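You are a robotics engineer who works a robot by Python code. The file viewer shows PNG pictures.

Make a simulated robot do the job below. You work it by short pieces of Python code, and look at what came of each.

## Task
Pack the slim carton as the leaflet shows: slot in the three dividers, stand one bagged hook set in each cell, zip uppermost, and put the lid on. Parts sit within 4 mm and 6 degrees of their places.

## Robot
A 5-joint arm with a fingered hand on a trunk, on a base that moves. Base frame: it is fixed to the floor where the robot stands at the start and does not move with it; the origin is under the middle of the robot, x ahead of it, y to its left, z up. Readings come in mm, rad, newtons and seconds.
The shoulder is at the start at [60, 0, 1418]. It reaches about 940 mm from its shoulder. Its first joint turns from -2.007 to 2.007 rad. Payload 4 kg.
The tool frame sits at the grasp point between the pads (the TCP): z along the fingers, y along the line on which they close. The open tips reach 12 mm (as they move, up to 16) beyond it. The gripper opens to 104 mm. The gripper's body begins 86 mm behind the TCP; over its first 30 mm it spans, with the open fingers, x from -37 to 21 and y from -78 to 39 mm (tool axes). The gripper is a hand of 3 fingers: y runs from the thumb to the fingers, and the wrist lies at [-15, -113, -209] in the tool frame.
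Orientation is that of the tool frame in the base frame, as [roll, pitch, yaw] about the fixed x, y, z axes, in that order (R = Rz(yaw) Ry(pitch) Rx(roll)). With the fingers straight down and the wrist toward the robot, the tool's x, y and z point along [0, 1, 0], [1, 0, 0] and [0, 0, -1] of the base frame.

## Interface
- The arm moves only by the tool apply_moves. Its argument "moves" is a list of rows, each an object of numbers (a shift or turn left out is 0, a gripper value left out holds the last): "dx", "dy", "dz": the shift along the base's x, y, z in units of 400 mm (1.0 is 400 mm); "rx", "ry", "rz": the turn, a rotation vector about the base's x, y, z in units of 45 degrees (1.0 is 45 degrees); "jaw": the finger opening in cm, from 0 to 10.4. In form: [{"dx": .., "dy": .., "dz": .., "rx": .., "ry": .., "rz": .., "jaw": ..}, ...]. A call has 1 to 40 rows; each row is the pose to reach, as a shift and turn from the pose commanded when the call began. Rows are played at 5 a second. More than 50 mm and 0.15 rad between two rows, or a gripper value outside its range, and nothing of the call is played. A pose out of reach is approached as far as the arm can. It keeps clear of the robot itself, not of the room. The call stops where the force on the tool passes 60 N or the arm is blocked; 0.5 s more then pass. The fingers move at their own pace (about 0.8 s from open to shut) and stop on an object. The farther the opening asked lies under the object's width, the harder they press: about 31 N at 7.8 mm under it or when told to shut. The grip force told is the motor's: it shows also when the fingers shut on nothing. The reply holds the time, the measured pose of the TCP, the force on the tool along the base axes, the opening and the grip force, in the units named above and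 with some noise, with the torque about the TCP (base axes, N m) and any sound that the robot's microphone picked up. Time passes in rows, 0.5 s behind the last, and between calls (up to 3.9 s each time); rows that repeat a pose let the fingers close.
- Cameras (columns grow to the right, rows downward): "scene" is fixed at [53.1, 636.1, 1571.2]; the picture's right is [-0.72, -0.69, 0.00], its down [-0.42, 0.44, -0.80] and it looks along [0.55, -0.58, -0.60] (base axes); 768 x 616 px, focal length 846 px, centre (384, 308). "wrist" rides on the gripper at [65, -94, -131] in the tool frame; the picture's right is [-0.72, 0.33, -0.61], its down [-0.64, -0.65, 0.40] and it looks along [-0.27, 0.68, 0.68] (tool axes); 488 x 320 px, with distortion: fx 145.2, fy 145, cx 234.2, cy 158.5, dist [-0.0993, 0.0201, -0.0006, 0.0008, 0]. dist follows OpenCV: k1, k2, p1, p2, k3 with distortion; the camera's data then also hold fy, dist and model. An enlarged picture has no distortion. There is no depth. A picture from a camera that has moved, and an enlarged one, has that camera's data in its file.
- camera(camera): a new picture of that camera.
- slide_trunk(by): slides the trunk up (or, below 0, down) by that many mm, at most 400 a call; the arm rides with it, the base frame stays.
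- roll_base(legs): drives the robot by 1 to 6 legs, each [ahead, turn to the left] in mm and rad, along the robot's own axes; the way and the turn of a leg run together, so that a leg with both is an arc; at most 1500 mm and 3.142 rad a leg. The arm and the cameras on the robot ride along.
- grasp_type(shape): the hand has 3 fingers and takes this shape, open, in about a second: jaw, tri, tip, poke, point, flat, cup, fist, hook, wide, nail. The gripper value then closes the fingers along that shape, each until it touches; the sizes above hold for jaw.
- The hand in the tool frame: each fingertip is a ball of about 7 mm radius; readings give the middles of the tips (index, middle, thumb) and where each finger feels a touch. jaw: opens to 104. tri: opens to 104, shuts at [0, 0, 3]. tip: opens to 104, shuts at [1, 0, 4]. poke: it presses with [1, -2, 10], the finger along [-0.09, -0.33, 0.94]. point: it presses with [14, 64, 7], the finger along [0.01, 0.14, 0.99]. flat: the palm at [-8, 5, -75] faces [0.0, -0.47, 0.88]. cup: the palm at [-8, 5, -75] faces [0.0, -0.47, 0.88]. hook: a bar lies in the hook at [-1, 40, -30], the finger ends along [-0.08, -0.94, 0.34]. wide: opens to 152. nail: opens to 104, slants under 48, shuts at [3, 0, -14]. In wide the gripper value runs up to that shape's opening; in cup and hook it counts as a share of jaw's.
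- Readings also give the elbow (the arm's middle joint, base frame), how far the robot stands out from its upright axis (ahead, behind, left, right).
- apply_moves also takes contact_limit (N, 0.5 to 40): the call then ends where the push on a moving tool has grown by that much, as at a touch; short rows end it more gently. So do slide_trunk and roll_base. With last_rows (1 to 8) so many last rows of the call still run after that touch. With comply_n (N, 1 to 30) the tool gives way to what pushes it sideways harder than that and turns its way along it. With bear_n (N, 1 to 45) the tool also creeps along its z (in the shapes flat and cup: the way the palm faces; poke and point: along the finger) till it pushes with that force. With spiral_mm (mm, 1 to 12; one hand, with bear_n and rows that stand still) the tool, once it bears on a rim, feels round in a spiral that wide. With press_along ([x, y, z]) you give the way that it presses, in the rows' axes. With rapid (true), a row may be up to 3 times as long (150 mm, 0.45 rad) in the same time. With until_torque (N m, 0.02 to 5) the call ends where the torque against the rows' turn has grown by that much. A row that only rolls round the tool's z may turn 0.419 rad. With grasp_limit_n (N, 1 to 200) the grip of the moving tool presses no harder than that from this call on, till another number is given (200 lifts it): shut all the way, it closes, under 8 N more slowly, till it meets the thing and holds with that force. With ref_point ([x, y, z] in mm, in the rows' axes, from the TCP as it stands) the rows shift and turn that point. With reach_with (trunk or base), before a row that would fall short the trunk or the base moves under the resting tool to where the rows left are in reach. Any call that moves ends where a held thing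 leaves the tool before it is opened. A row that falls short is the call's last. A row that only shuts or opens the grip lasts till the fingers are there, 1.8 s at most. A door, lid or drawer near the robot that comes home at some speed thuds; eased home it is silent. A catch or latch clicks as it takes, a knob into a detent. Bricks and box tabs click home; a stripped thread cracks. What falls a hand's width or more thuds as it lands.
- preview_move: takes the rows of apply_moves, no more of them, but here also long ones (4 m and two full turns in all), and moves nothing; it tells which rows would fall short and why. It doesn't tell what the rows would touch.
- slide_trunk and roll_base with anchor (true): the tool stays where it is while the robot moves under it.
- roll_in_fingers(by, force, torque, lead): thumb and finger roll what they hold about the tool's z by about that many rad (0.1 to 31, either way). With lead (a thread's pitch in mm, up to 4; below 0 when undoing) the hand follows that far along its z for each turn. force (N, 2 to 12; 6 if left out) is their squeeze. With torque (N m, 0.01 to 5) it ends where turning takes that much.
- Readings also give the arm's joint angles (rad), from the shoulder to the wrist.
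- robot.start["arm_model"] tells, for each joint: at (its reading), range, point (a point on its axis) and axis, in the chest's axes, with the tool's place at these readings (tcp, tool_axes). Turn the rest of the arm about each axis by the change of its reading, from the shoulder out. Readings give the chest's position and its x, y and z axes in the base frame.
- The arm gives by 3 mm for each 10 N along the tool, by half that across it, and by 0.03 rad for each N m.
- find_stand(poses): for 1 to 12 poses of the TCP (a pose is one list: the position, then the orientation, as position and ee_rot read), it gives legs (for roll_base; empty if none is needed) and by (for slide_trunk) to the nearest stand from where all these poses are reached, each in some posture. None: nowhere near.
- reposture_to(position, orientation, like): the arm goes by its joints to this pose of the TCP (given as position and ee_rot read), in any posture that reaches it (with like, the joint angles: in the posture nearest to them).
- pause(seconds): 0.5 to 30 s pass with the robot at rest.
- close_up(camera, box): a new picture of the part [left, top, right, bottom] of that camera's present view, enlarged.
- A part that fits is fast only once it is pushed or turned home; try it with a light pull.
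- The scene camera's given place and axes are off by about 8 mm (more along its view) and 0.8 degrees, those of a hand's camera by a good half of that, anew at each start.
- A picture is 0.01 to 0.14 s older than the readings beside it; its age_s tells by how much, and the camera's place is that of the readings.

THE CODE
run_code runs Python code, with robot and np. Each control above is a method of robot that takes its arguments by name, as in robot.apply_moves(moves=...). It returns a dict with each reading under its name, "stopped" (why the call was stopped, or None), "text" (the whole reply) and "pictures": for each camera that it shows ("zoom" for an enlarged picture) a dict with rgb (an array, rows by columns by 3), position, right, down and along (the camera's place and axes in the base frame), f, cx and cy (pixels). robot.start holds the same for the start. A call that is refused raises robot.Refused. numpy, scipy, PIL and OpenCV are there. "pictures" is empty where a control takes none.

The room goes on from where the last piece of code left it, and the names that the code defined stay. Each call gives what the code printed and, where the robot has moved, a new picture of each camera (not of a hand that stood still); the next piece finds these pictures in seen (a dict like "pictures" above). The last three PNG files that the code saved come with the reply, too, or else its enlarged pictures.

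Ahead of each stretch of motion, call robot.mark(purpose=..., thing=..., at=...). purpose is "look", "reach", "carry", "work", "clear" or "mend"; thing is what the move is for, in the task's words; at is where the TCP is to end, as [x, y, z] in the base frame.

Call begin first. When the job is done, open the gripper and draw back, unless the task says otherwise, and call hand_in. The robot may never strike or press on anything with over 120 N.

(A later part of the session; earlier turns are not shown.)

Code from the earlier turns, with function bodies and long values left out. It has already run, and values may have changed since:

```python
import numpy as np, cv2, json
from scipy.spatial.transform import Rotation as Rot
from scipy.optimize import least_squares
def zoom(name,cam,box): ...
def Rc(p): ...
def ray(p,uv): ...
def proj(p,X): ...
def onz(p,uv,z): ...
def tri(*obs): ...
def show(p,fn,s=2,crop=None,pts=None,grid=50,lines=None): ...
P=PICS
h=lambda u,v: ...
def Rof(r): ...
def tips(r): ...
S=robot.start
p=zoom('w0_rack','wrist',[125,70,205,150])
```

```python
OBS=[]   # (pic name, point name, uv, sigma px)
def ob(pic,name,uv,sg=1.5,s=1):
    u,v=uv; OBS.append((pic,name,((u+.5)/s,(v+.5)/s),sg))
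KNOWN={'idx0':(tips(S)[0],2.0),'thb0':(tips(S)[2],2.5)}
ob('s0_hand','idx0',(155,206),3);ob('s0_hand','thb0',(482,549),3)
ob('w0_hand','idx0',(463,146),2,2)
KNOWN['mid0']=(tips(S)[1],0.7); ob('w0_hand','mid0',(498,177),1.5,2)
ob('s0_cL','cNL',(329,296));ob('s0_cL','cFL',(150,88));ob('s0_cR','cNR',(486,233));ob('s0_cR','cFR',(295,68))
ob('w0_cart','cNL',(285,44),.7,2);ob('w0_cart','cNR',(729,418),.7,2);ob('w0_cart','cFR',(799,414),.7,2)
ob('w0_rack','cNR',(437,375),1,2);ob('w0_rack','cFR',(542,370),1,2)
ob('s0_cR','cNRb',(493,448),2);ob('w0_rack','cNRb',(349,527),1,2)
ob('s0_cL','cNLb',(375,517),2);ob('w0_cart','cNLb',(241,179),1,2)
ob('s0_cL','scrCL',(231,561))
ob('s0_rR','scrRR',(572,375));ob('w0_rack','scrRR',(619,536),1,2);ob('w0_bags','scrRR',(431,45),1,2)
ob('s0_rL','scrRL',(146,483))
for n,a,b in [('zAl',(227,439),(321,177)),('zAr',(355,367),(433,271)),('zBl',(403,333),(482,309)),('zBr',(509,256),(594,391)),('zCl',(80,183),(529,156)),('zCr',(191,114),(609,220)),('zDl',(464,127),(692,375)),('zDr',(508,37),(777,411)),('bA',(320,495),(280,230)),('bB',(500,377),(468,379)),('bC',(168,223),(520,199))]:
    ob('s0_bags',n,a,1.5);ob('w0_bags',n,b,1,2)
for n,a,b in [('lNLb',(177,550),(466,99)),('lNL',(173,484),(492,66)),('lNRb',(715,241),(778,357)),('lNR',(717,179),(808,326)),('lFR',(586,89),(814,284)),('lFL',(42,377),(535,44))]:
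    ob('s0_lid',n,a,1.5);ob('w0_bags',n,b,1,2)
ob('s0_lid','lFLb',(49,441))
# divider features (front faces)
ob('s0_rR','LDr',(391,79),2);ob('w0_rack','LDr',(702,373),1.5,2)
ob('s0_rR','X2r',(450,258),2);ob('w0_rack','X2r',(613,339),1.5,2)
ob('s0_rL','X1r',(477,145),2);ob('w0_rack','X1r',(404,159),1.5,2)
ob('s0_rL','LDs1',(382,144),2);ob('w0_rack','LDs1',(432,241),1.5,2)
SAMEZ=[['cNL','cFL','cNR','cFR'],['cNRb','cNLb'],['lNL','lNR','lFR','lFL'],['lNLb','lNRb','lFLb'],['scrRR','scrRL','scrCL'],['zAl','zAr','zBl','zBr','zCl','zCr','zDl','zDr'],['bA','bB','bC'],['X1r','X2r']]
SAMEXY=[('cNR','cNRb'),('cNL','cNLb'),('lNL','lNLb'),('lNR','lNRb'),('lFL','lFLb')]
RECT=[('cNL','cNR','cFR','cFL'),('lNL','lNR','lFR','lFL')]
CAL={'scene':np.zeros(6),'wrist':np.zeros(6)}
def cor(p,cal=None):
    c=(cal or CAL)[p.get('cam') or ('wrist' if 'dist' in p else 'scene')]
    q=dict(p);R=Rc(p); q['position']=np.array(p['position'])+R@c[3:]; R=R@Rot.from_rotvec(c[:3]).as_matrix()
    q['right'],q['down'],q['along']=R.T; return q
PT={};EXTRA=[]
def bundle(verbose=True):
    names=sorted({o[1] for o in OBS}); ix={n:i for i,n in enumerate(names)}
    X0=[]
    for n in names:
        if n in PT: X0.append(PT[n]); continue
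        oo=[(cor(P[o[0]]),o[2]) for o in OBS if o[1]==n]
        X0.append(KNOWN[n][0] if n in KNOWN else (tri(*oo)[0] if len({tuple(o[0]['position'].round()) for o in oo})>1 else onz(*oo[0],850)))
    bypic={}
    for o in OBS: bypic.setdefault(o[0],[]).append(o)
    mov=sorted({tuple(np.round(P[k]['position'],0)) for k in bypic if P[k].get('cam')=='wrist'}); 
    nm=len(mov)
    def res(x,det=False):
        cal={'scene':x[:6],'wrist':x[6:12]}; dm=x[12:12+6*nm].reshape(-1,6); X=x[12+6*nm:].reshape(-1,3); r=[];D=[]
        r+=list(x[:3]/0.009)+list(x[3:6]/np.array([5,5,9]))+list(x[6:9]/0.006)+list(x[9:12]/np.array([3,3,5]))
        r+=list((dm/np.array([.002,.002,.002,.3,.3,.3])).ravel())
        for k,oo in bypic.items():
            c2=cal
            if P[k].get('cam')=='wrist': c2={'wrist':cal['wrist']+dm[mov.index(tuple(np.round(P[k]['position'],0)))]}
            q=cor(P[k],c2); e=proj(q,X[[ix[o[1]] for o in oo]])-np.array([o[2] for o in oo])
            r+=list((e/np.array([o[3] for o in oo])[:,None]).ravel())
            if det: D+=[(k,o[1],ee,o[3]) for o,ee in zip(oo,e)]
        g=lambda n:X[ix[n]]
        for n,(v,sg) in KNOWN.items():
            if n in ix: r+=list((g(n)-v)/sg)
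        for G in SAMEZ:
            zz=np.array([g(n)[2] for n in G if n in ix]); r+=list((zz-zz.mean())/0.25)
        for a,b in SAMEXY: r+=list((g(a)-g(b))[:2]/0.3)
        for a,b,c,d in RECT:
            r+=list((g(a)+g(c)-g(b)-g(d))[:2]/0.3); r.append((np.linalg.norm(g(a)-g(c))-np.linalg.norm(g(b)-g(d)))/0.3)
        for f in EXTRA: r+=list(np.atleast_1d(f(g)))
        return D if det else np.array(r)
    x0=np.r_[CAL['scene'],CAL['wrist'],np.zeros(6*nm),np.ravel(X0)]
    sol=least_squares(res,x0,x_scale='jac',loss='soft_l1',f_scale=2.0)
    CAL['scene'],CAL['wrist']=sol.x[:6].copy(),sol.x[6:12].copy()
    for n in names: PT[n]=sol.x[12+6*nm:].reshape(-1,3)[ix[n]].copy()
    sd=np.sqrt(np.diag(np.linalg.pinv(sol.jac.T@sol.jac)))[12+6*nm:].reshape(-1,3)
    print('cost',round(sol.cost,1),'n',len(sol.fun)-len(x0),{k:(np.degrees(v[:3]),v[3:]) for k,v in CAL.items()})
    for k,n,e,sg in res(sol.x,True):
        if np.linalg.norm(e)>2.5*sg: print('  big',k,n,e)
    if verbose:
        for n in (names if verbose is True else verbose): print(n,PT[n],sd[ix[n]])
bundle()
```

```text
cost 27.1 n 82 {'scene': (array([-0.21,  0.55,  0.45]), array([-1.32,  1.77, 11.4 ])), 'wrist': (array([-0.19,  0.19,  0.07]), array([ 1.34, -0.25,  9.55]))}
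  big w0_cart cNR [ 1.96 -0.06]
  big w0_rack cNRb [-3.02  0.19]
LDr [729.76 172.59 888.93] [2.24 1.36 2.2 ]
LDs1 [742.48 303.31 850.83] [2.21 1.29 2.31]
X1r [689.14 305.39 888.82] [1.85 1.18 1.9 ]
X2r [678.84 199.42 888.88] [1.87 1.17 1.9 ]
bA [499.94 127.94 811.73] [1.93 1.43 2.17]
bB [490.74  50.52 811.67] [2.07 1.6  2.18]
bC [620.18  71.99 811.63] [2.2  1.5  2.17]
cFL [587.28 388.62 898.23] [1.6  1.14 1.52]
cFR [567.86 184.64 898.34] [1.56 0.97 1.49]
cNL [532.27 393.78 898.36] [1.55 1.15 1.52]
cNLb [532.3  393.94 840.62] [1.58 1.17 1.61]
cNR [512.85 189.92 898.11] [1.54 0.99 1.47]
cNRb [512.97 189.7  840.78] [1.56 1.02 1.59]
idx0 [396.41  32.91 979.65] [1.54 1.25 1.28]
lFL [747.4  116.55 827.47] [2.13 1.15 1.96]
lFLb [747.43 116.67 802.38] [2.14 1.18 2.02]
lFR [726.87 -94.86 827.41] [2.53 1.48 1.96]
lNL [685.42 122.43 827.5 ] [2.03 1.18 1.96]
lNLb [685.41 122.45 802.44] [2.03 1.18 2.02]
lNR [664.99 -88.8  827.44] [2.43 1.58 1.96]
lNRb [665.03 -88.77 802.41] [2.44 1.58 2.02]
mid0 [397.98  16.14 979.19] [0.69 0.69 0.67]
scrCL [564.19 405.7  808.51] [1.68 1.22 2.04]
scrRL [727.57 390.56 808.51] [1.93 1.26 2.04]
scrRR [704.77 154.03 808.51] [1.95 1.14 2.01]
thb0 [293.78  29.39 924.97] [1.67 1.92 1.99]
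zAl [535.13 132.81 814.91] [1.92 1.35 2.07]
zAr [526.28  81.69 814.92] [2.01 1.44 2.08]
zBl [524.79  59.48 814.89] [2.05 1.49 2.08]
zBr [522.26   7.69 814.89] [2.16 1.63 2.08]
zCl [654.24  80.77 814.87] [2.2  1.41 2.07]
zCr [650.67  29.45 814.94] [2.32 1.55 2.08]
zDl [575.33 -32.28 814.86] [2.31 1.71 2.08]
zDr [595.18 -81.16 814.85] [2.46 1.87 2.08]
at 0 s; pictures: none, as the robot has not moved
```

```python
TH=np.radians(-5.48)
RT=Rot.from_euler('z',TH).as_matrix()
toT=lambda X:np.asarray(X,float)@RT
frT=lambda X:np.asarray(X,float)@RT.T
def onpl(p,uv,ax,val,s=1):
    uv=((uv[0]+.5)/s,(uv[1]+.5)/s)
    o,d=ray(cor(P[p] if isinstance(p,str) else p),uv);o=toT(o);d=toT(d);return o+d*(val-o[ax])/d[ax]
for n in ['cNL','cNR','cFR','cFL','LDr','LDs1','X1r','X2r','scrRL','scrRR','scrCL','lNL','lFR']: print(n,toT(PT[n]))
print('ribs R')
for uv in [(279,97),(345,152),(359,143),(380,183),(394,174),(445,241),(369,191),(357,180),(286,76),(290,84),(462,229),(474,237)]: print(uv,onpl('s0_cR',uv,2,898.2),onpl('s0_cR',uv,2,896.2))
print('ribs L')
for uv in [(178,91),(196,81),(236,164),(255,152),(269,202),(288,190),(350,262),(165,79),(342,286),(335,273)]: print(uv,onpl('s0_cL',uv,2,898.2),onpl('s0_cL',uv,2,896.2))
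print('rack')
for uv in [(50,413),(195,597)]: print(uv,onpl('s0_rL',uv,2,808.3))
for uv in [(708,461),(497,273)]: print(uv,onpl('s0_rR',uv,2,808.3))
for uv in [(256,535),(238,516),(137,390)]: print(uv,onpl('s0_rL',uv,2,808.3))
for z in (826,828,830):
  print(z)
  for uv in [(240,484),(234,476),(226,466),(131,351),(123,340),(117,333)]: print(uv,onpl('s0_rL',uv,2,z))
XL=toT(PT['LDr'])[0];XX=toT(PT['X2r'])[0]
print('long',XL)
for uv in [(391,79),(378,74),(130,200),(118,216),(101,226),(89,222),(128,367),(143,358),(413,250)]: print(uv,onpl('s0_rR',uv,0,XL))
for uv in [(106,165),(117,150),(156,334),(339,37),(350,38),(364,36),(376,147),(388,141)]: print(uv,onpl('s0_rL',uv,0,XL))
print('cross',XX)
for uv in [(450,258),(437,253),(255,351),(243,369),(278,588),(479,474),(361,455),(376,448),(387,530)]: print(uv,onpl('s0_rR',uv,0,XX))
for uv in [(477,145),(465,141),(307,227),(297,241),(342,413),(514,315),(408,305),(421,298)]: print(uv,onpl('s0_rL',uv,0,XX))
print('thick',onpl('s0_rR',(430,247),2,892),onpl('s0_rR',(437,253),2,892))
print('edge',[onpl('s0_bagA',uv,2,802.4) for uv in [(520,613),(767,440)]],[onpl('s0_hand',uv,2,802.4) for uv in [(0,608),(400,310),(745,62)]],[onpl('s0_bagF',uv,2,802.4) for uv in [(503,613),(632,522)]])
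```

```text
cNL [492.23 442.81 898.36]
cNR [492.36 238.03 898.11]
cFR [547.63 238.03 898.34]
cFL [547.48 442.93 898.23]
LDr [709.94 241.49 888.93]
LDs1 [710.12 372.83 850.83]
X1r [656.83 369.8  888.82]
X2r [656.69 263.34 888.88]
scrRL [686.94 458.26 808.51]
scrRR [686.84 220.63 808.51]
scrCL [522.87 457.72 808.51]
lNL [670.59 187.33 827.5 ]
lFR [732.61 -25.01 827.41]
ribs R
(279, 97) [543.85 244.67 898.2 ] [545.49 243.5  896.2 ]
(345, 152) [524.81 244.36 898.2 ] [526.39 243.19 896.2 ]
(359, 143) [524.89 241.02 898.2 ] [526.48 239.84 896.2 ]
(380, 183) [514.54 244.49 898.2 ] [516.09 243.32 896.2 ]
(394, 174) [514.61 241.17 898.2 ] [516.16 239.99 896.2 ]
(445, 241) [495.75 244.79 898.2 ] [497.25 243.62 896.2 ]
(369, 191) [514.31 247.23 898.2 ] [515.86 246.07 896.2 ]
(357, 180) [517.88 247.14 898.2 ] [519.44 245.97 896.2 ]
(286, 76) [547.29 240.33 898.2 ] [548.94 239.14 896.2 ]
(290, 84) [545.16 241.07 898.2 ] [546.8  239.88 896.2 ]
(462, 229) [495.99 240.64 898.2 ] [497.48 239.46 896.2 ]
(474, 237) [493.07 240.28 898.2 ] [494.55 239.1  896.2 ]
ribs L
(178, 91) [543.89 439.89 898.2 ] [545.53 439.31 896.2 ]
(196, 81) [543.75 436.64 898.2 ] [545.39 436.04 896.2 ]
(236, 164) [524.63 440.36 898.2 ] [526.21 439.77 896.2 ]
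(255, 152) [524.69 436.82 898.2 ] [526.27 436.22 896.2 ]
(269, 202) [514.51 440.25 898.2 ] [516.06 439.67 896.2 ]
(288, 190) [514.55 436.74 898.2 ] [516.1  436.15 896.2 ]
(350, 262) [495.8  436.66 898.2 ] [497.3  436.07 896.2 ]
(165, 79) [547.49 440.24 898.2 ] [549.14 439.66 896.2 ]
(342, 286) [492.67 440.02 898.2 ] [494.15 439.44 896.2 ]
(335, 273) [495.55 439.55 898.2 ] [497.05 438.96 896.2 ]
rack
(50, 413) [723.6 465.9 808.3]
(195, 597) [647.41 465.4  808.3 ]
(708, 461) [646.85 214.14 808.3 ]
(497, 273) [724.46 213.98 808.3 ]
(256, 535) [654.68 445.67 808.3 ]
(238, 516) [662.87 446.18 808.3 ]
(137, 390) [716.15 446.2  808.3 ]
826
(240, 484) [655.81 445.63 826.  ]
(234, 476) [658.99 445.55 826.  ]
(226, 466) [663.07 445.54 826.  ]
(131, 351) [712.   445.92 826.  ]
(123, 340) [716.66 445.76 826.  ]
(117, 333) [719.79 445.82 826.  ]
828
(240, 484) [654.02 446.15 828.  ]
(234, 476) [657.2  446.06 828.  ]
(226, 466) [661.26 446.05 828.  ]
(131, 351) [710.07 446.43 828.  ]
(123, 340) [714.71 446.27 828.  ]
(117, 333) [717.84 446.33 828.  ]
830
(240, 484) [652.24 446.66 830.  ]
(234, 476) [655.41 446.57 830.  ]
(226, 466) [659.46 446.56 830.  ]
(131, 351) [708.13 446.94 830.  ]
(123, 340) [712.77 446.78 830.  ]
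(117, 333) [715.88 446.84 830.  ]
long 709.9431246709241
(391, 79) [709.94 241.5  888.89]
(378, 74) [709.94 244.32 891.82]
(130, 200) [709.94 302.91 892.02]
(118, 216) [709.94 306.03 889.62]
(101, 226) [709.94 309.97 889.31]
(89, 222) [709.94 312.3  891.77]
(128, 367) [709.94 309.79 850.84]
(143, 358) [709.94 306.23 851.1 ]
(413, 250) [709.94 241.79 841.77]
(106, 165) [709.94 439.46 888.33]
(117, 150) [709.94 436.02 891.06]
(156, 334) [709.94 439.55 829.21]
(339, 37) [709.94 377.24 890.88]
(350, 38) [709.94 374.61 888.87]
(364, 36) [709.94 371.06 887.3 ]
(376, 147) [709.94 374.61 850.93]
(388, 141) [709.94 371.24 850.81]
cross 656.6911340798877
(450, 258) [656.69 263.29 888.92]
(437, 253) [656.69 266.01 891.89]
(255, 351) [656.69 307.87 891.84]
(243, 369) [656.69 310.96 889.05]
(278, 588) [656.69 311.28 829.43]
(479, 474) [656.69 263.08 829.38]
(361, 455) [656.69 288.84 851.62]
(376, 448) [656.69 285.34 851.27]
(387, 530) [656.69 285.56 828.4 ]
(477, 145) [656.69 369.93 888.78]
(465, 141) [656.69 372.63 891.93]
(307, 227) [656.69 414.41 891.62]
(297, 241) [656.69 417.49 889.08]
(342, 413) [656.69 417.46 829.08]
(514, 315) [656.69 369.88 829.16]
(408, 305) [656.69 395.4  851.3 ]
(421, 298) [656.69 391.88 851.22]
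thick [658.94 266.12 892.  ] [656.58 266.07 892.  ]
edge [array([425.62, 173.44, 802.4 ]), array([424.29, 117.03, 802.4 ])] [array([424.44,  70.82, 802.4 ]), array([ 425.32, -119.47,  802.4 ]), array([ 423.4 , -312.52,  802.4 ])] [array([ 425.04, -312.33,  802.4 ]), array([ 424.17, -365.59,  802.4 ])]
at 0 s; pictures: none, as the robot has not moved
```

```python
def endpose(legs,st):
    x,y,a=st
    for d,t in legs:
        if abs(t)<1e-6: x+=d*np.cos(a);y+=d*np.sin(a)
        else: x+=d/t*(np.sin(a+t)-np.sin(a));y-=d/t*(np.cos(a+t)-np.cos(a))
        a+=t
    return np.array([x,y,a])
for y in (-900,-750,-600,-450,-300,-150,0,150,300,450,600,750,900):
    out=[]
    for x in (950,1050,1100):
        r=robot.find_stand(poses=[[x,y+15,880,np.pi,0,np.pi/2]])
        out.append(None if r['legs'] is None else (endpose(r['legs'],(0,0,0)),r['by']))
    print(y,out)
for uv in [(192,235),(108,315),(40,121),(2,121),(272,292),(281,318)]: print(uv,onpl('w0',uv,0,470),onpl('w0',uv,2,0))
print(onpl('s0',(505,470),0,470),onpl('s0',(490,612),0,470))
for n,pic,uvs in [('A','s0_bags',[(208,440),(357,364),(497,511),(367,593)]),('B','s0_bags',[(383,336),(510,253),(671,377),(561,464)]),('C','s0_bags',[(62,187),(192,112),(331,226),(216,303)]),('D','s0_bags',[(440,139),(495,38),(695,94),(655,192)]),('E','s0_bagE',[(409,236),(429,324),(456,349),(440,256),(296,262)]),('F','s0_bagF',[(236,329),(367,456),(391,314)])]:
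    print(n,[onpl(pic,uv,2,811.5)[:2] for uv in uvs])
p=zoom('w0_legs','wrist',[0,90,260,320]); show(p,'a.png',2)
```

```text
-900 [None, None, None]
-750 [(array([ 300.23, -749.94,    0.  ]), -100.0), (array([ 300.23, -749.94,    0.  ]), -300.0), (array([ 300.23, -749.94,    0.  ]), -300.0)]
-600 [(array([ 375.09, -599.88,    0.  ]), 0.0), (array([ 375.09, -599.88,    0.  ]), -100.0), (array([ 375.09, -599.88,    0.  ]), -300.0)]
-450 [(array([ 375.05, -450.  ,    0.  ]), 0.0), (array([ 375.05, -450.  ,    0.  ]), -100.0), (array([ 375.05, -450.  ,    0.  ]), -300.0)]
-300 [(array([ 225.09, -299.93,    0.  ]), -300.0), (array([ 225.09, -299.93,    0.  ]), -300.0), None]
-150 [(array([ 150.04, -149.92,    0.  ]), -300.0), None, None]
0 [(array([150.,   0.,   0.]), -300.0), None, None]
150 [(array([224.99, 149.99,   0.  ]), -300.0), (array([224.99, 149.99,   0.  ]), -300.0), None]
300 [(array([300.14, 299.91,   0.  ]), -100.0), (array([374.9 , 300.08,   0.  ]), -100.0), (array([449.97, 299.98,   0.  ]), -100.0)]
450 [(array([375.05, 450.  ,   0.  ]), 0.0), (array([375.05, 450.  ,   0.  ]), -100.0), (array([450.18, 449.82,   0.  ]), -100.0)]
600 [(array([375.09, 599.88,   0.  ]), 0.0), (array([450.18, 599.87,   0.  ]), 0.0), (array([450.18, 599.87,   0.  ]), -100.0)]
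750 [(array([300.23, 749.94,   0.  ]), -100.0), (array([300.23, 749.94,   0.  ]), -300.0), (array([300.23, 749.94,   0.  ]), -300.0)]
900 [(array([224.84, 900.04,   0.  ]), -300.0), None, None]
(192, 235) [470.    -3.03 711.17] [1080.11 -239.44    0.  ]
(108, 315) [470.   -21.47 -10.86] [467.16 -20.17   0.  ]
(40, 121) [470.   448.92 703.57] [1059.42 1202.49    0.  ]
(2, 121) [470.   518.42 639.83] [ 917.87 1205.75    0.  ]
(272, 292) [ 470.   -328.82  690.24] [ 1025.38 -1210.97     0.  ]
(281, 318) [ 470.   -476.09  599.77] [  850.49 -1286.99     0.  ]
[470.     0.02 698.87] [470.    -8.09 359.57]
A [array([526.15, 185.94]), array([519.01, 127.74]), array([444.28, 138.  ]), array([447.39, 190.47])]
B [array([522.6 , 112.65]), array([522.43,  53.46]), array([447.09,  55.24]), array([444.61, 109.11])]
C [array([648.9 , 146.85]), array([648.7 ,  87.39]), array([572.46,  90.02]), array([570.64, 143.88])]
D [array([579.56,  30.99]), array([605.86, -22.85]), array([535.99, -54.67]), array([510.41,  -5.78])]
E [array([ 851.98, -480.85]), array([ 813.48, -444.79]), array([ 798.85, -439.49]), array([ 837.84, -478.34]), array([ 863.71, -443.65])]
F [array([ 527.05, -349.39]), array([ 475.4 , -328.97]), array([ 505.28, -383.63])]
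at 0 s; pictures: scene, wrist, a.png
```

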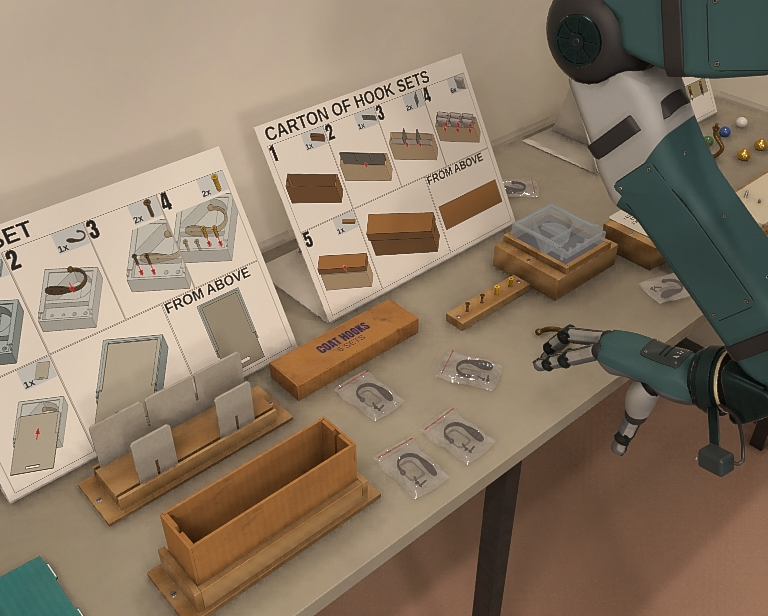

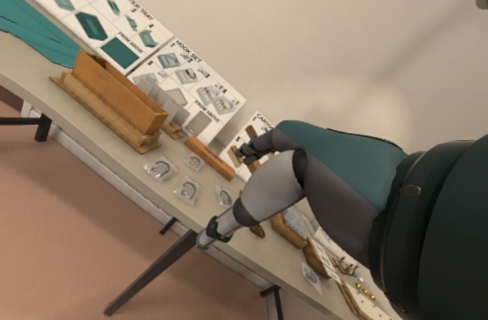

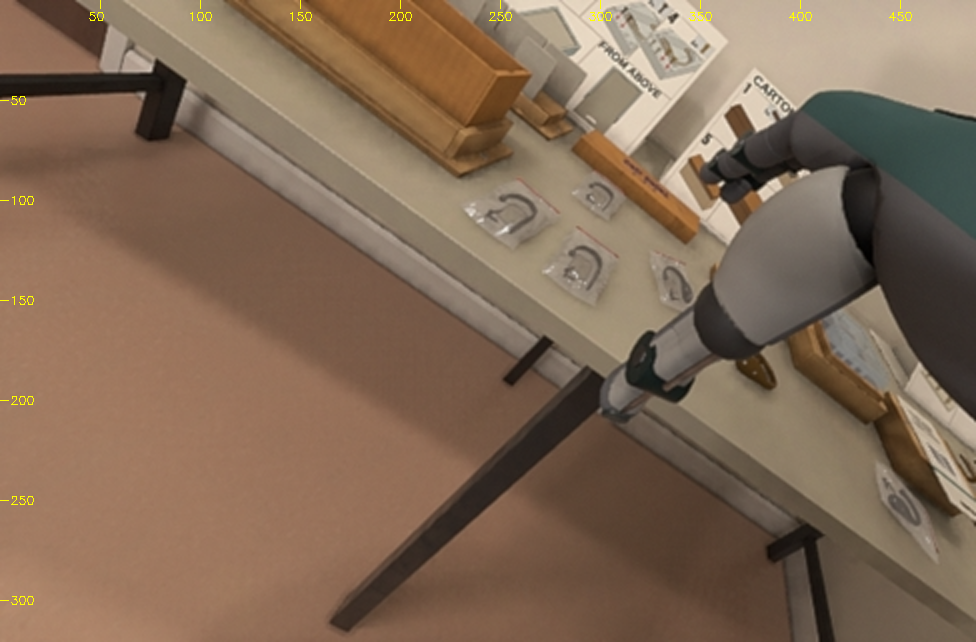

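```python
AM=S['arm_model']
R0=np.array([[0,1,0],[.6018,0,.7986],[.7986,0,-.6018]]).T
WT=np.array([-15.06,-113.5,-209.2]); AT=np.array([0,.6018,.7986])
rad=np.radians;deg=np.degrees
LAST=dict(S); LOG=[]
def shoulder(r=None):
    r=r or LAST; return toT(np.array(r['chest position'])+60*np.array(r['chest axes'][0]))
def baseT(r=None):
    r=r or LAST; x,y,a=r['robot x, y, heading']; q=toT([x,y,0]); return np.array([q[0],q[1],a-TH])
def poseT(r=None):
    r=r or LAST; return toT(r['position']),RT.T@Rof(r)
def Rarm(psi,b,ro): return Rot.from_euler('ZYX',[psi,b,ro]).as_matrix()@R0
def angs(R):
    a=R@AT; M=R@R0.T; psi=np.arctan2(a[1],a[0]); 
    return np.array(Rot.from_matrix(M).as_euler('ZYX'))
def mani(p,b,ro,Sh=None):
    Sh=shoulder() if Sh is None else Sh
    w=Rarm(0,b,ro)@WT; d=(np.array(p)-Sh)[:2]
    psi=np.arctan2(d[1],d[0])+np.arcsin(w[1]/np.linalg.norm(d))
    return Rarm(psi,b,ro),psi
def br(R,p=None,Sh=None):
    # pitch and roll of the hand for a pose on (or near) the arm's manifold
    Sh=shoulder() if Sh is None else Sh
    W=np.array(p)+R@WT-Sh; psi=np.arctan2(W[1],W[0]); M=Rot.from_euler('z',-psi).as_matrix()@R@R0.T
    b=np.arctan2(-M[2,0],M[0,0]); N=Rot.from_euler('y',-b).as_matrix()@M
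    return b,np.arctan2(N[2,1]-N[1,2],N[1,1]+N[2,2]),np.arcsin(M[1,0])
def fitbr(p,Rd,w=(1,1,1),Sh=None):
    b,ro,_=br(Rd,p,Sh)
    f=lambda x:Rot.from_matrix(mani(p,x[0],x[1],Sh)[0]@Rd.T).as_rotvec()
    s=least_squares(lambda x:f(x)*np.array(w),[b,ro]); return s.x[0],s.x[1],deg(f(s.x))
_u=np.array(AM['point'][3])-np.array(AM['point'][1]);_f=np.array(AM['point'][5])-np.array(AM['point'][3])
L1,L2=np.linalg.norm(_u),np.linalg.norm(_f)
_pu=np.arctan2(-_u[2],np.hypot(*_u[:2]));_pf=np.arctan2(-_f[2],-np.hypot(*_f[:2]));_pa=np.arcsin(.4188)
def joints(p,b,ro,Sh=None,hd=None):
    Sh=shoulder() if Sh is None else Sh; hd=baseT()[2] if hd is None else hd
    R,psi=mani(p,b,ro,Sh); W=np.array(p)+R@WT-Sh; r=W[0]*np.cos(psi)+W[1]*np.sin(psi); D=np.hypot(r,W[2])
    if D>L1+L2: return np.full(5,np.nan),D
    e=np.arccos((D*D-L1*L1-L2*L2)/(2*L1*L2)); pu=np.arctan2(-W[2],r)-np.arctan2(L2*np.sin(e),L1+L2*np.cos(e)); pf=pu+e
    at=AM['at']
    return np.array([-((psi-hd+np.pi)%(2*np.pi)-np.pi),at[1]+pu-_pu,at[3]+e-(_pf-_pu),at[5]+(b-pf)-(_pa-_pf),ro]),D
def upd(r,tag='',quiet=False):
    global LAST
    LAST={k:v for k,v in r.items() if k!='pictures'}; LOG.append((tag,LAST))
    if not quiet: rep(tag)
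    return r
def rep(tag=''):
    r=LAST;p,R=poseT();b,ro,off=br(R,p)
    print(f"[{tag}] t={r['time']} stop={r['stopped']} pT={p} b={deg(b):.1f} ro={deg(ro):.1f} off={deg(off):.2f} F={toT(r['force'])} M={toT(r['wrist_torque'])} open={r['opening']} grip={r['finger_force']} base={baseT()[:2]},{deg(baseT()[2]):.1f} sh={shoulder()}")
    ex=[l for l in r['text'].split('\n') if not any(l.startswith(k) for k in ('time','position','ee_rot','force:','wrist_torque','opening','finger_force','shape','fingertips','joint angles','elbow','trunk travel','robot x','stands out','chest'))]
    if ex: print('    ',' | '.join(ex))
from scipy.interpolate import PchipInterpolator, CubicSpline
def plan(wps,v=42,w=0.125,jaw0=None,ease=True,start=None):
    # wps: (p in table axes, pitch, roll, jaw mm or None); a smooth path through them on the arm's manifold
    p0,Rs=poseT(); b0,r0,_=br(Rs,p0)
    j=JAW[0] if jaw0 is None else jaw0
    K=[np.r_[p0,b0,r0,j] if start is None else np.array(start)]
    for q in wps:
        j=q[3] if len(q)>3 and q[3] is not None else j
        K.append(np.r_[q[0],K[-1][3] if q[1] is None else q[1],K[-1][4] if q[2] is None else q[2],j])
    K=np.array(K); d=np.maximum(np.linalg.norm(np.diff(K[:,:3],axis=0),axis=1),np.linalg.norm(np.diff(K[:,3:5],axis=0),axis=1)*200)+1e-3
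    s=np.r_[0,np.cumsum(d)]; F=PchipInterpolator(s,K); Fj=lambda t:np.interp(t,s,K[:,5])
    ss=np.linspace(0,s[-1],300); Q=F(ss); RR=Rot.from_matrix([mani(q[:3],q[3],q[4])[0] for q in Q])
    c=np.r_[0,np.cumsum(np.maximum(np.linalg.norm(np.diff(Q[:,:3],axis=0),axis=1)/v,(RR[1:]*RR[:-1].inv()).magnitude()/w)+1e-9)]
    T=c[-1]; n=int(np.ceil(T+(1.5 if ease and T>1.5 else 0))); n=max(n,1)
    wt=np.ones(n)
    if ease and n>=3: wt[0]=.5; wt[-1]=.35; wt[-2]=.75
    tt=np.interp(np.cumsum(wt)/wt.sum()*T,c,ss)
    return [(F(t)[:3],mani(F(t)[:3],F(t)[3],F(t)[4])[0],float(Fj(t)),F(t)[3],F(t)[4]) for t in tt]
JAW=[104.]
def torows(path,ref=None):
    p0,Rs=ref or poseT(); rows=[]
    for q in path:
        d=frT(q[0]-p0)/400; rv=frT(Rot.from_matrix(q[1]@Rs.T).as_rotvec())/(np.pi/4)
        rows.append(dict(dx=float(d[0]),dy=float(d[1]),dz=float(d[2]),rx=float(rv[0]),ry=float(rv[1]),rz=float(rv[2]),jaw=float(q[2]/10)))
    return rows
def refpose():
    p0,Rs=poseT(); b,ro,_=br(Rs,p0); return p0,mani(p0,b,ro)[0]
def check(path):
    J=np.array([joints(q[0],q[3],q[4])[0] for q in path]); print('rows',len(path),'jmin',J.min(0),'jmax',J.max(0))
    print('   preview:',robot.preview_move(moves=torows(path,refpose()))['text'])
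def run(path,tag='',hold=0,**kw):
    rows=torows(path,refpose()); rows+= [rows[-1]]*hold
    r=robot.apply_moves(moves=rows,**kw); JAW[0]=path[-1][2]; return upd(r,tag)
def mark(pu,th,pT): robot.mark(purpose=pu,thing=th,at=[float(x) for x in frT(pT)])
p,R=poseT(); b,ro,off=br(R,p); print(deg([b,ro,off]),joints(p,b,ro),L1,L2)
B0=np.arccos(.6018)
Sh=np.array([130,325.5,1418.5])
for p in ([712,340.5,930],[712,340.5,884],[520,340.5,985],[520,340.5,890]):
    print(p,joints(p,B0,0,Sh,rad(70)),deg(mani(p,B0,0,Sh)[1]))
for y in (600,675,750):
    r=robot.find_stand(poses=[[640,y+15,880,np.pi,0,np.pi/2]]); print(y,endpose(r['legs'],(0,0,0)))
```

```text
[24.69  3.15 -0.41] (array([-0.04,  1.69,  2.32, -2.01,  0.06]), np.float64(344.63044857363985)) 341.4365680474193 356.629583742011
[712, 340.5, 930] (array([ 1.22,  1.31,  1.56, -0.37,  0.  ]), np.float64(545.4460321938648)) -0.0059067892508342145
[712, 340.5, 884] (array([ 1.22,  1.44,  1.44, -0.39,  0.  ]), np.float64(570.371282227041)) -0.0059067892508342145
[520, 340.5, 985] (array([ 1.22,  1.07,  2.29, -0.86,  0.  ]), np.float64(356.04654792405057)) -0.00881476142373048
[520, 340.5, 890] (array([ 1.22,  1.37,  2.06, -0.93,  0.  ]), np.float64(422.38847421382724)) -0.00881476142373048
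600 [ 74.67 600.07   0.  ]
675 [ 74.42 675.11   0.  ]
750 [ 75.09 749.95   0.  ]
at 0 s; pictures: scene, wrist
```

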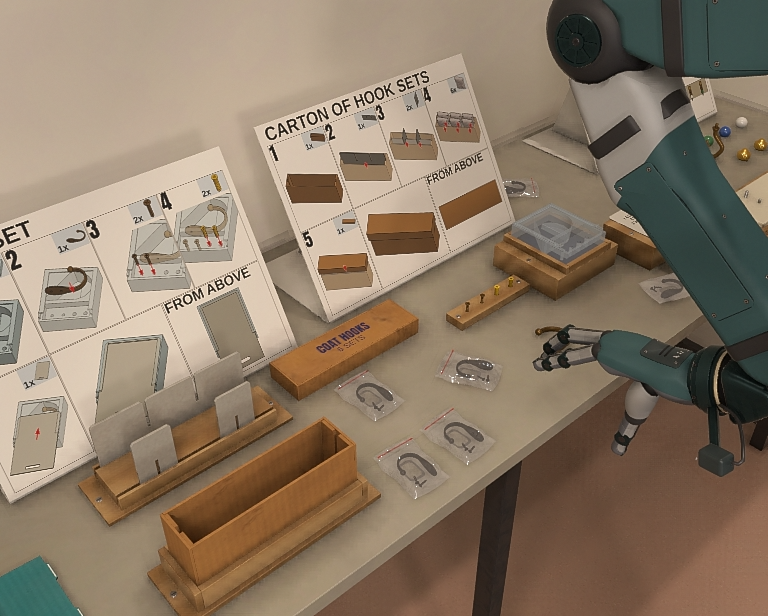

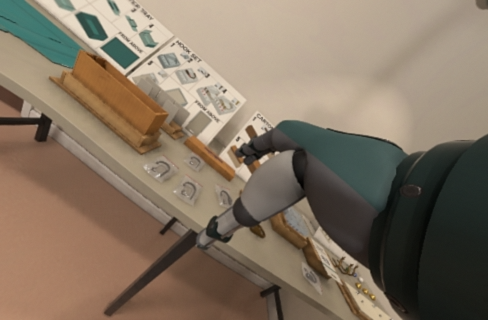

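```python
def drive(legs,tag='',**kw):
    r=robot.roll_base(legs=[[float(a),float(b)] for a,b in legs],**kw); upd(r,tag); print('    stands out',r['stands out']); return r
b0=baseT(); hd=rad(68.5)
L=(325.5-b0[1])/np.sin(hd)-60
mark('reach','long divider',[b0[0]+(L+345)*np.cos(hd),b0[1]+(L+345)*np.sin(hd),955])
r=drive([[0,hd-b0[2]],[L,0]],'stand1')
print(r['text'])
```

```text
[stand1] t=5.1 stop=None pT=[197.59 602.22 955.8 ] b=24.8 ro=2.8 off=0.42 F=[-0.17  0.69  0.2 ] M=[-0.01 -0.    0.  ] open=103.9 grip=0.0 base=[ 98.74 274.48],69.4 sh=[ 122.43  326.39 1418.15]
    stands out [466.0, 286.0, 326.0, 326.0]
time: 5.1
position: [254.2, 580.6, 955.8]
ee_rot: [2.65, -0.048, 2.701]
force: [-0.1, 0.7, 0.2]
wrist_torque: [-0.01, 0.0, 0.0]
opening: 103.9
finger_force: 0.0
shape: jaw
fingertips: [[6.0, 58.5, 3.1], [-10.8, 58.5, 4.0], [0.3, -59.6, 2.2]]
joint angles: [-0.035, 1.684, 0.0, 2.328, 0.0, -2.009, 0.052]
elbow: [289.2, 615.1, 1342.2]
trunk travel left (down, up): [-931.0, 59.0]
robot x, y, heading: [124.5, 263.8, 1.116]
stands out: [466.0, 286.0, 326.0, 326.0]
chest position: [126.7, 259.3, 1418.2]
chest axes: [[0.439, 0.8985, -0.0009], [-0.8985, 0.439, -0.0001], [0.0003, 0.0008, 1.0]]
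at 5 s; pictures: scene, wrist
```

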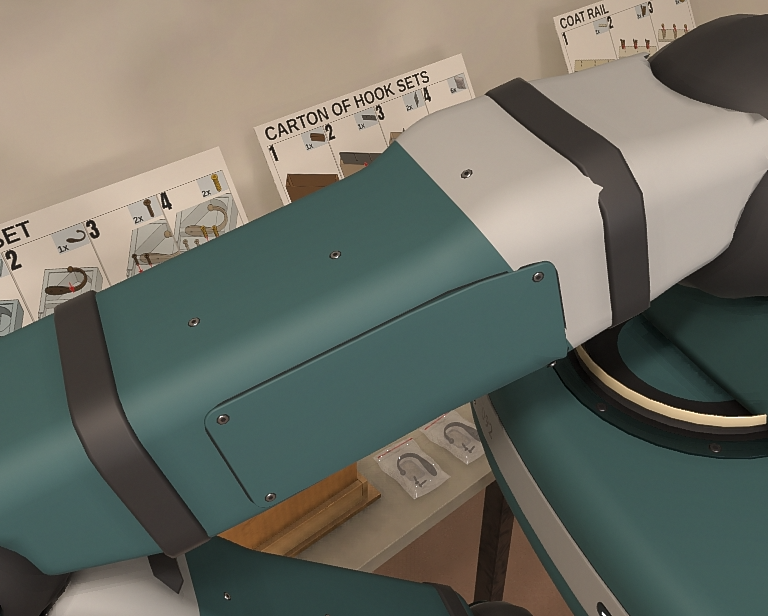

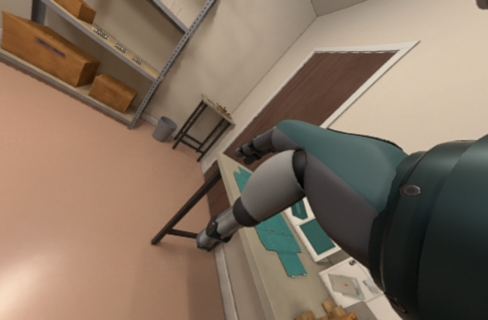

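```python
path=plan([([420,500,990],rad(45),0,60),([590,365,975],B0,0,26)])
check(path)
mark('reach','long divider',[590,365,975])
r=run(path,'over carton')
print(r['joint angles'],r['stands out'],r['fingertips'])
P['w1']=r['pictures']['wrist'];P['w1']['cam']='wrist';S1=dict(LAST)
def around(name,cam,pts,margin=6):
    full=robot.camera(camera=cam)['pictures'][cam]; full['cam']=cam
    uv=proj(cor(full),np.array(pts)); H,W=full['rgb'].shape[:2]
    box=[max(0,uv[:,0].min()-margin),max(0,uv[:,1].min()-margin),min(W,uv[:,0].max()+margin),min(H,uv[:,1].max()+margin)]
    return zoom(name,cam,box)
p=around('w1_c','wrist',[PT[n] for n in ('cNL','cFL','cNR','cFR','scrCL')]); show(p,'a.png',2,pts=proj(cor(p),np.array(list(PT.values()))))
p=around('w1_r','wrist',[PT[n] for n in ('scrRL','scrRR','LDr','X1r')]+[frT([710,440,892])]); show(p,'b.png',2,pts=proj(cor(p),np.array(list(PT.values()))))
```

```text
rows 14 jmin [ 0.02  1.08  2.05 -1.97  0.  ] jmax [ 1.16  1.65  2.48 -0.65  0.04]
   preview: every row is in reach
fingertips at the last pose, as now bent (base frame): [[680.0, 309.0, 972.0], [680.0, 292.0, 971.0], [562.0, 308.0, 973.0]]
[over carton] t=8.3 stop=None pT=[590.53 363.05 976.2 ] b=53.1 ro=-0.2 off=0.03 F=[ 0.46  0.45 -0.2 ] M=[ 0.02 -0.01  0.02] open=28.0 grip=6.0 base=[ 98.76 274.28],69.4 sh=[ 122.47  324.89 1417.6 ]
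     joints allow a turn about the tool's z of: [0.0, 0.0]
[1.162, 1.094, 0.0, 2.047, 0.0, -0.642, -0.002] [297.0, 286.0, 326.0, 485.0] [[5.8, 16.0, 3.3], [-10.5, 19.4, 2.9], [-0.2, -19.1, 1.8]]
Traceback (most recent call last):
  File "code15", line 7, in <module>
    P['w1']=r['pictures']['wrist'];P['w1']['cam']='wrist';S1=dict(LAST)
            ~~~~~~~~~~~~~^^^^^^^^^
KeyError: 'wrist'
at 8 s; pictures: scene, wrist
```

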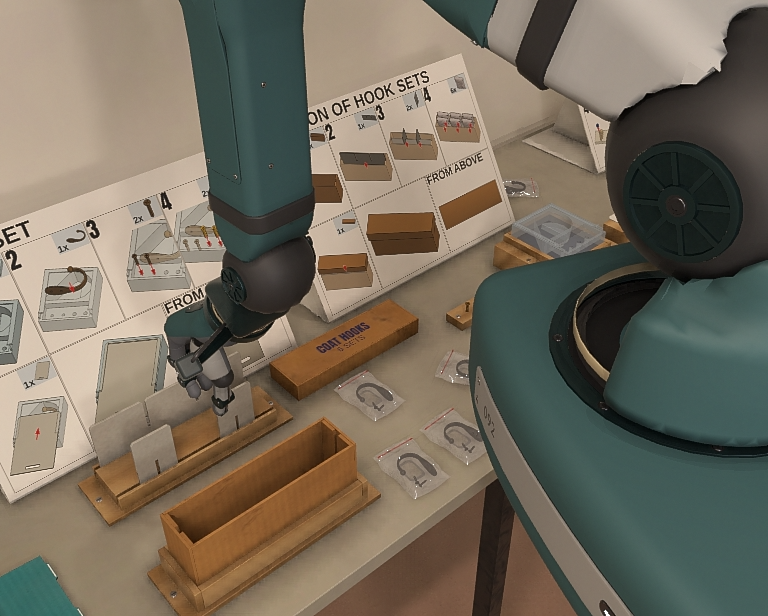

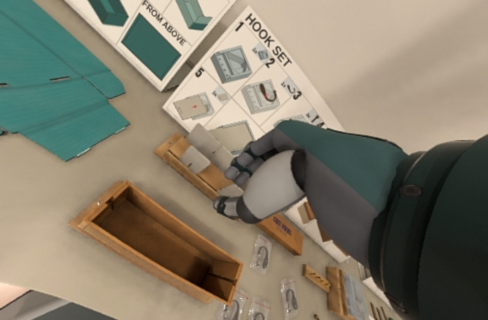

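```python
def snap(name,cam):
    p=robot.camera(camera=cam)['pictures'][cam]; p['cam']=cam; P[name]=p; return p
def around(name,cam,pts,margin=6):
    full=snap('_'+cam,cam)
    uv=proj(cor(full),np.array(pts)); H,W=full['rgb'].shape[:2]
    box=[max(0,uv[:,0].min()-margin),max(0,uv[:,1].min()-margin),min(W,uv[:,0].max()+margin),min(H,uv[:,1].max()+margin)]
    return zoom(name,cam,box)
allpts=lambda p:[uv for uv in proj(cor(p),np.array(list(PT.values()))) if np.abs(uv).max()<2000]
snap('w1','wrist');S1=dict(LAST)
p=around('w1_c','wrist',[PT[n] for n in ('cNL','cFL','cNR','cFR','scrCL')]); show(p,'a.png',2,pts=allpts(p))
p=around('w1_r','wrist',[PT[n] for n in ('scrRL','X1r')]+[frT([710,440,892])]+list(tips(LAST)),12); show(p,'b.png',2,pts=allpts(p)+list(proj(cor(p),tips(LAST))))
p=around('w1_b','wrist',[PT[n] for n in ('lNRb','zAl','zDr','zCl','bA')],8); show(p,'c.png',2,pts=allpts(p))
```

```text
at 8 s; pictures: a.png, b.png, c.png
```

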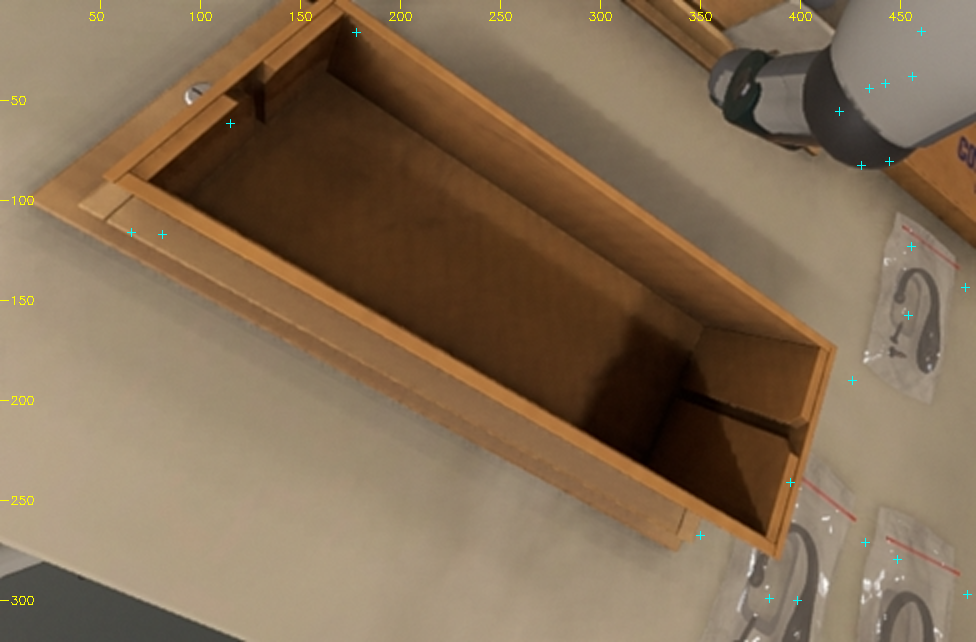

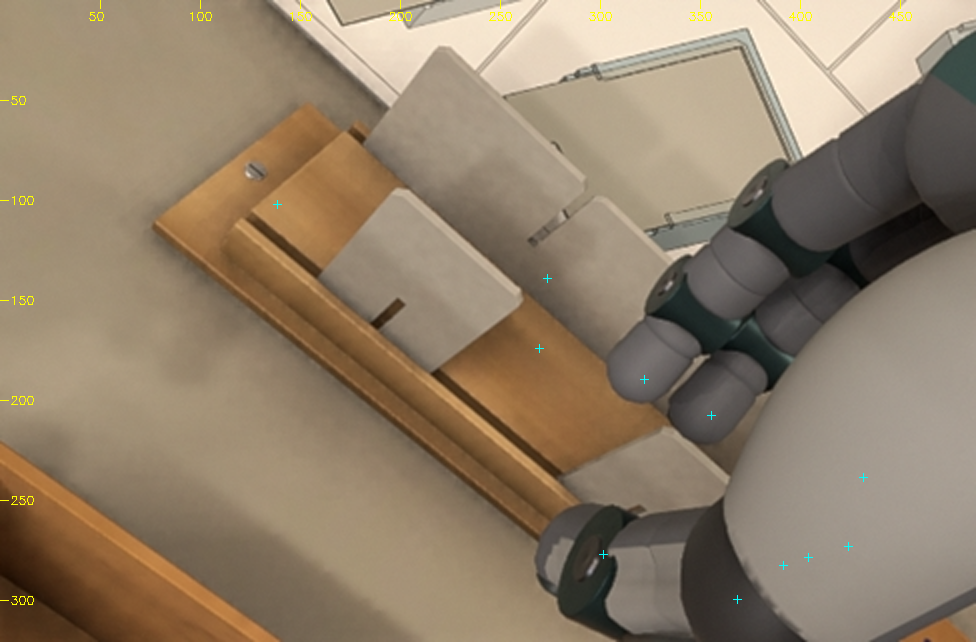

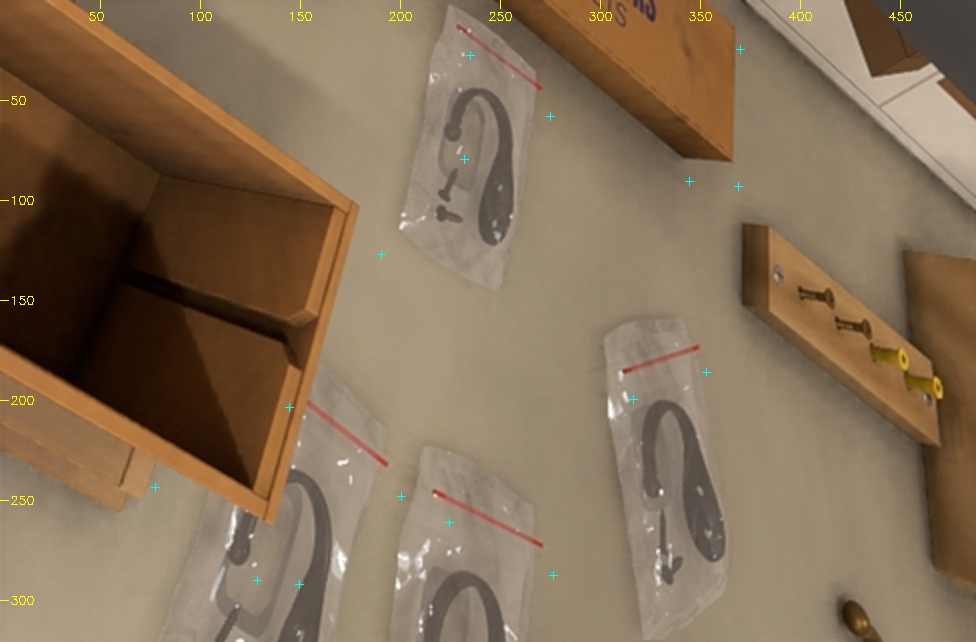

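```python
p=around('s1_hand','scene',list(tips(LAST))+[np.array(P['w1']['position'])],30); show(p,'a.png',1,pts=list(proj(cor(p),tips(LAST)))+list(proj(cor(p),np.array(P['w1']['position']))))
p=P['s0_hand']; show(p,'b.png',1,pts=proj(cor(p),tips(S)))
print(LAST['text'])
print(P['w1']['position'],np.array(LAST['position'])+Rof(LAST)@np.array([65,-94,-131]))
```

```text
time: 8.3
position: [622.5, 305.0, 976.2]
ee_rot: [-3.139, 0.002, 1.528]
force: [0.5, 0.4, -0.2]
wrist_torque: [0.02, -0.01, 0.02]
opening: 28.0
finger_force: 6.0
shape: jaw
fingertips: [[5.8, 16.0, 3.3], [-10.5, 19.4, 2.9], [-0.2, -19.1, 1.8]]
joint angles: [1.162, 1.094, 0.0, 2.047, 0.0, -0.642, -0.002]
elbow: [471.5, 298.3, 1539.8]
joints allow a turn about the tool's z of: [0.0, 0.0]
trunk travel left (down, up): [-931.0, 59.0]
robot x, y, heading: [124.5, 263.6, 1.116]
stands out: [297.0, 286.0, 326.0, 485.0]
chest position: [126.6, 257.8, 1417.6]
chest axes: [[0.4389, 0.8985, 0.0], [-0.8985, 0.4389, 0.0], [0.0, 0.0, 1.0]]
[ 531.9  374.9 1107.1] [ 531.72  374.21 1107.31]
at 8 s; pictures: a.png, b.png
```

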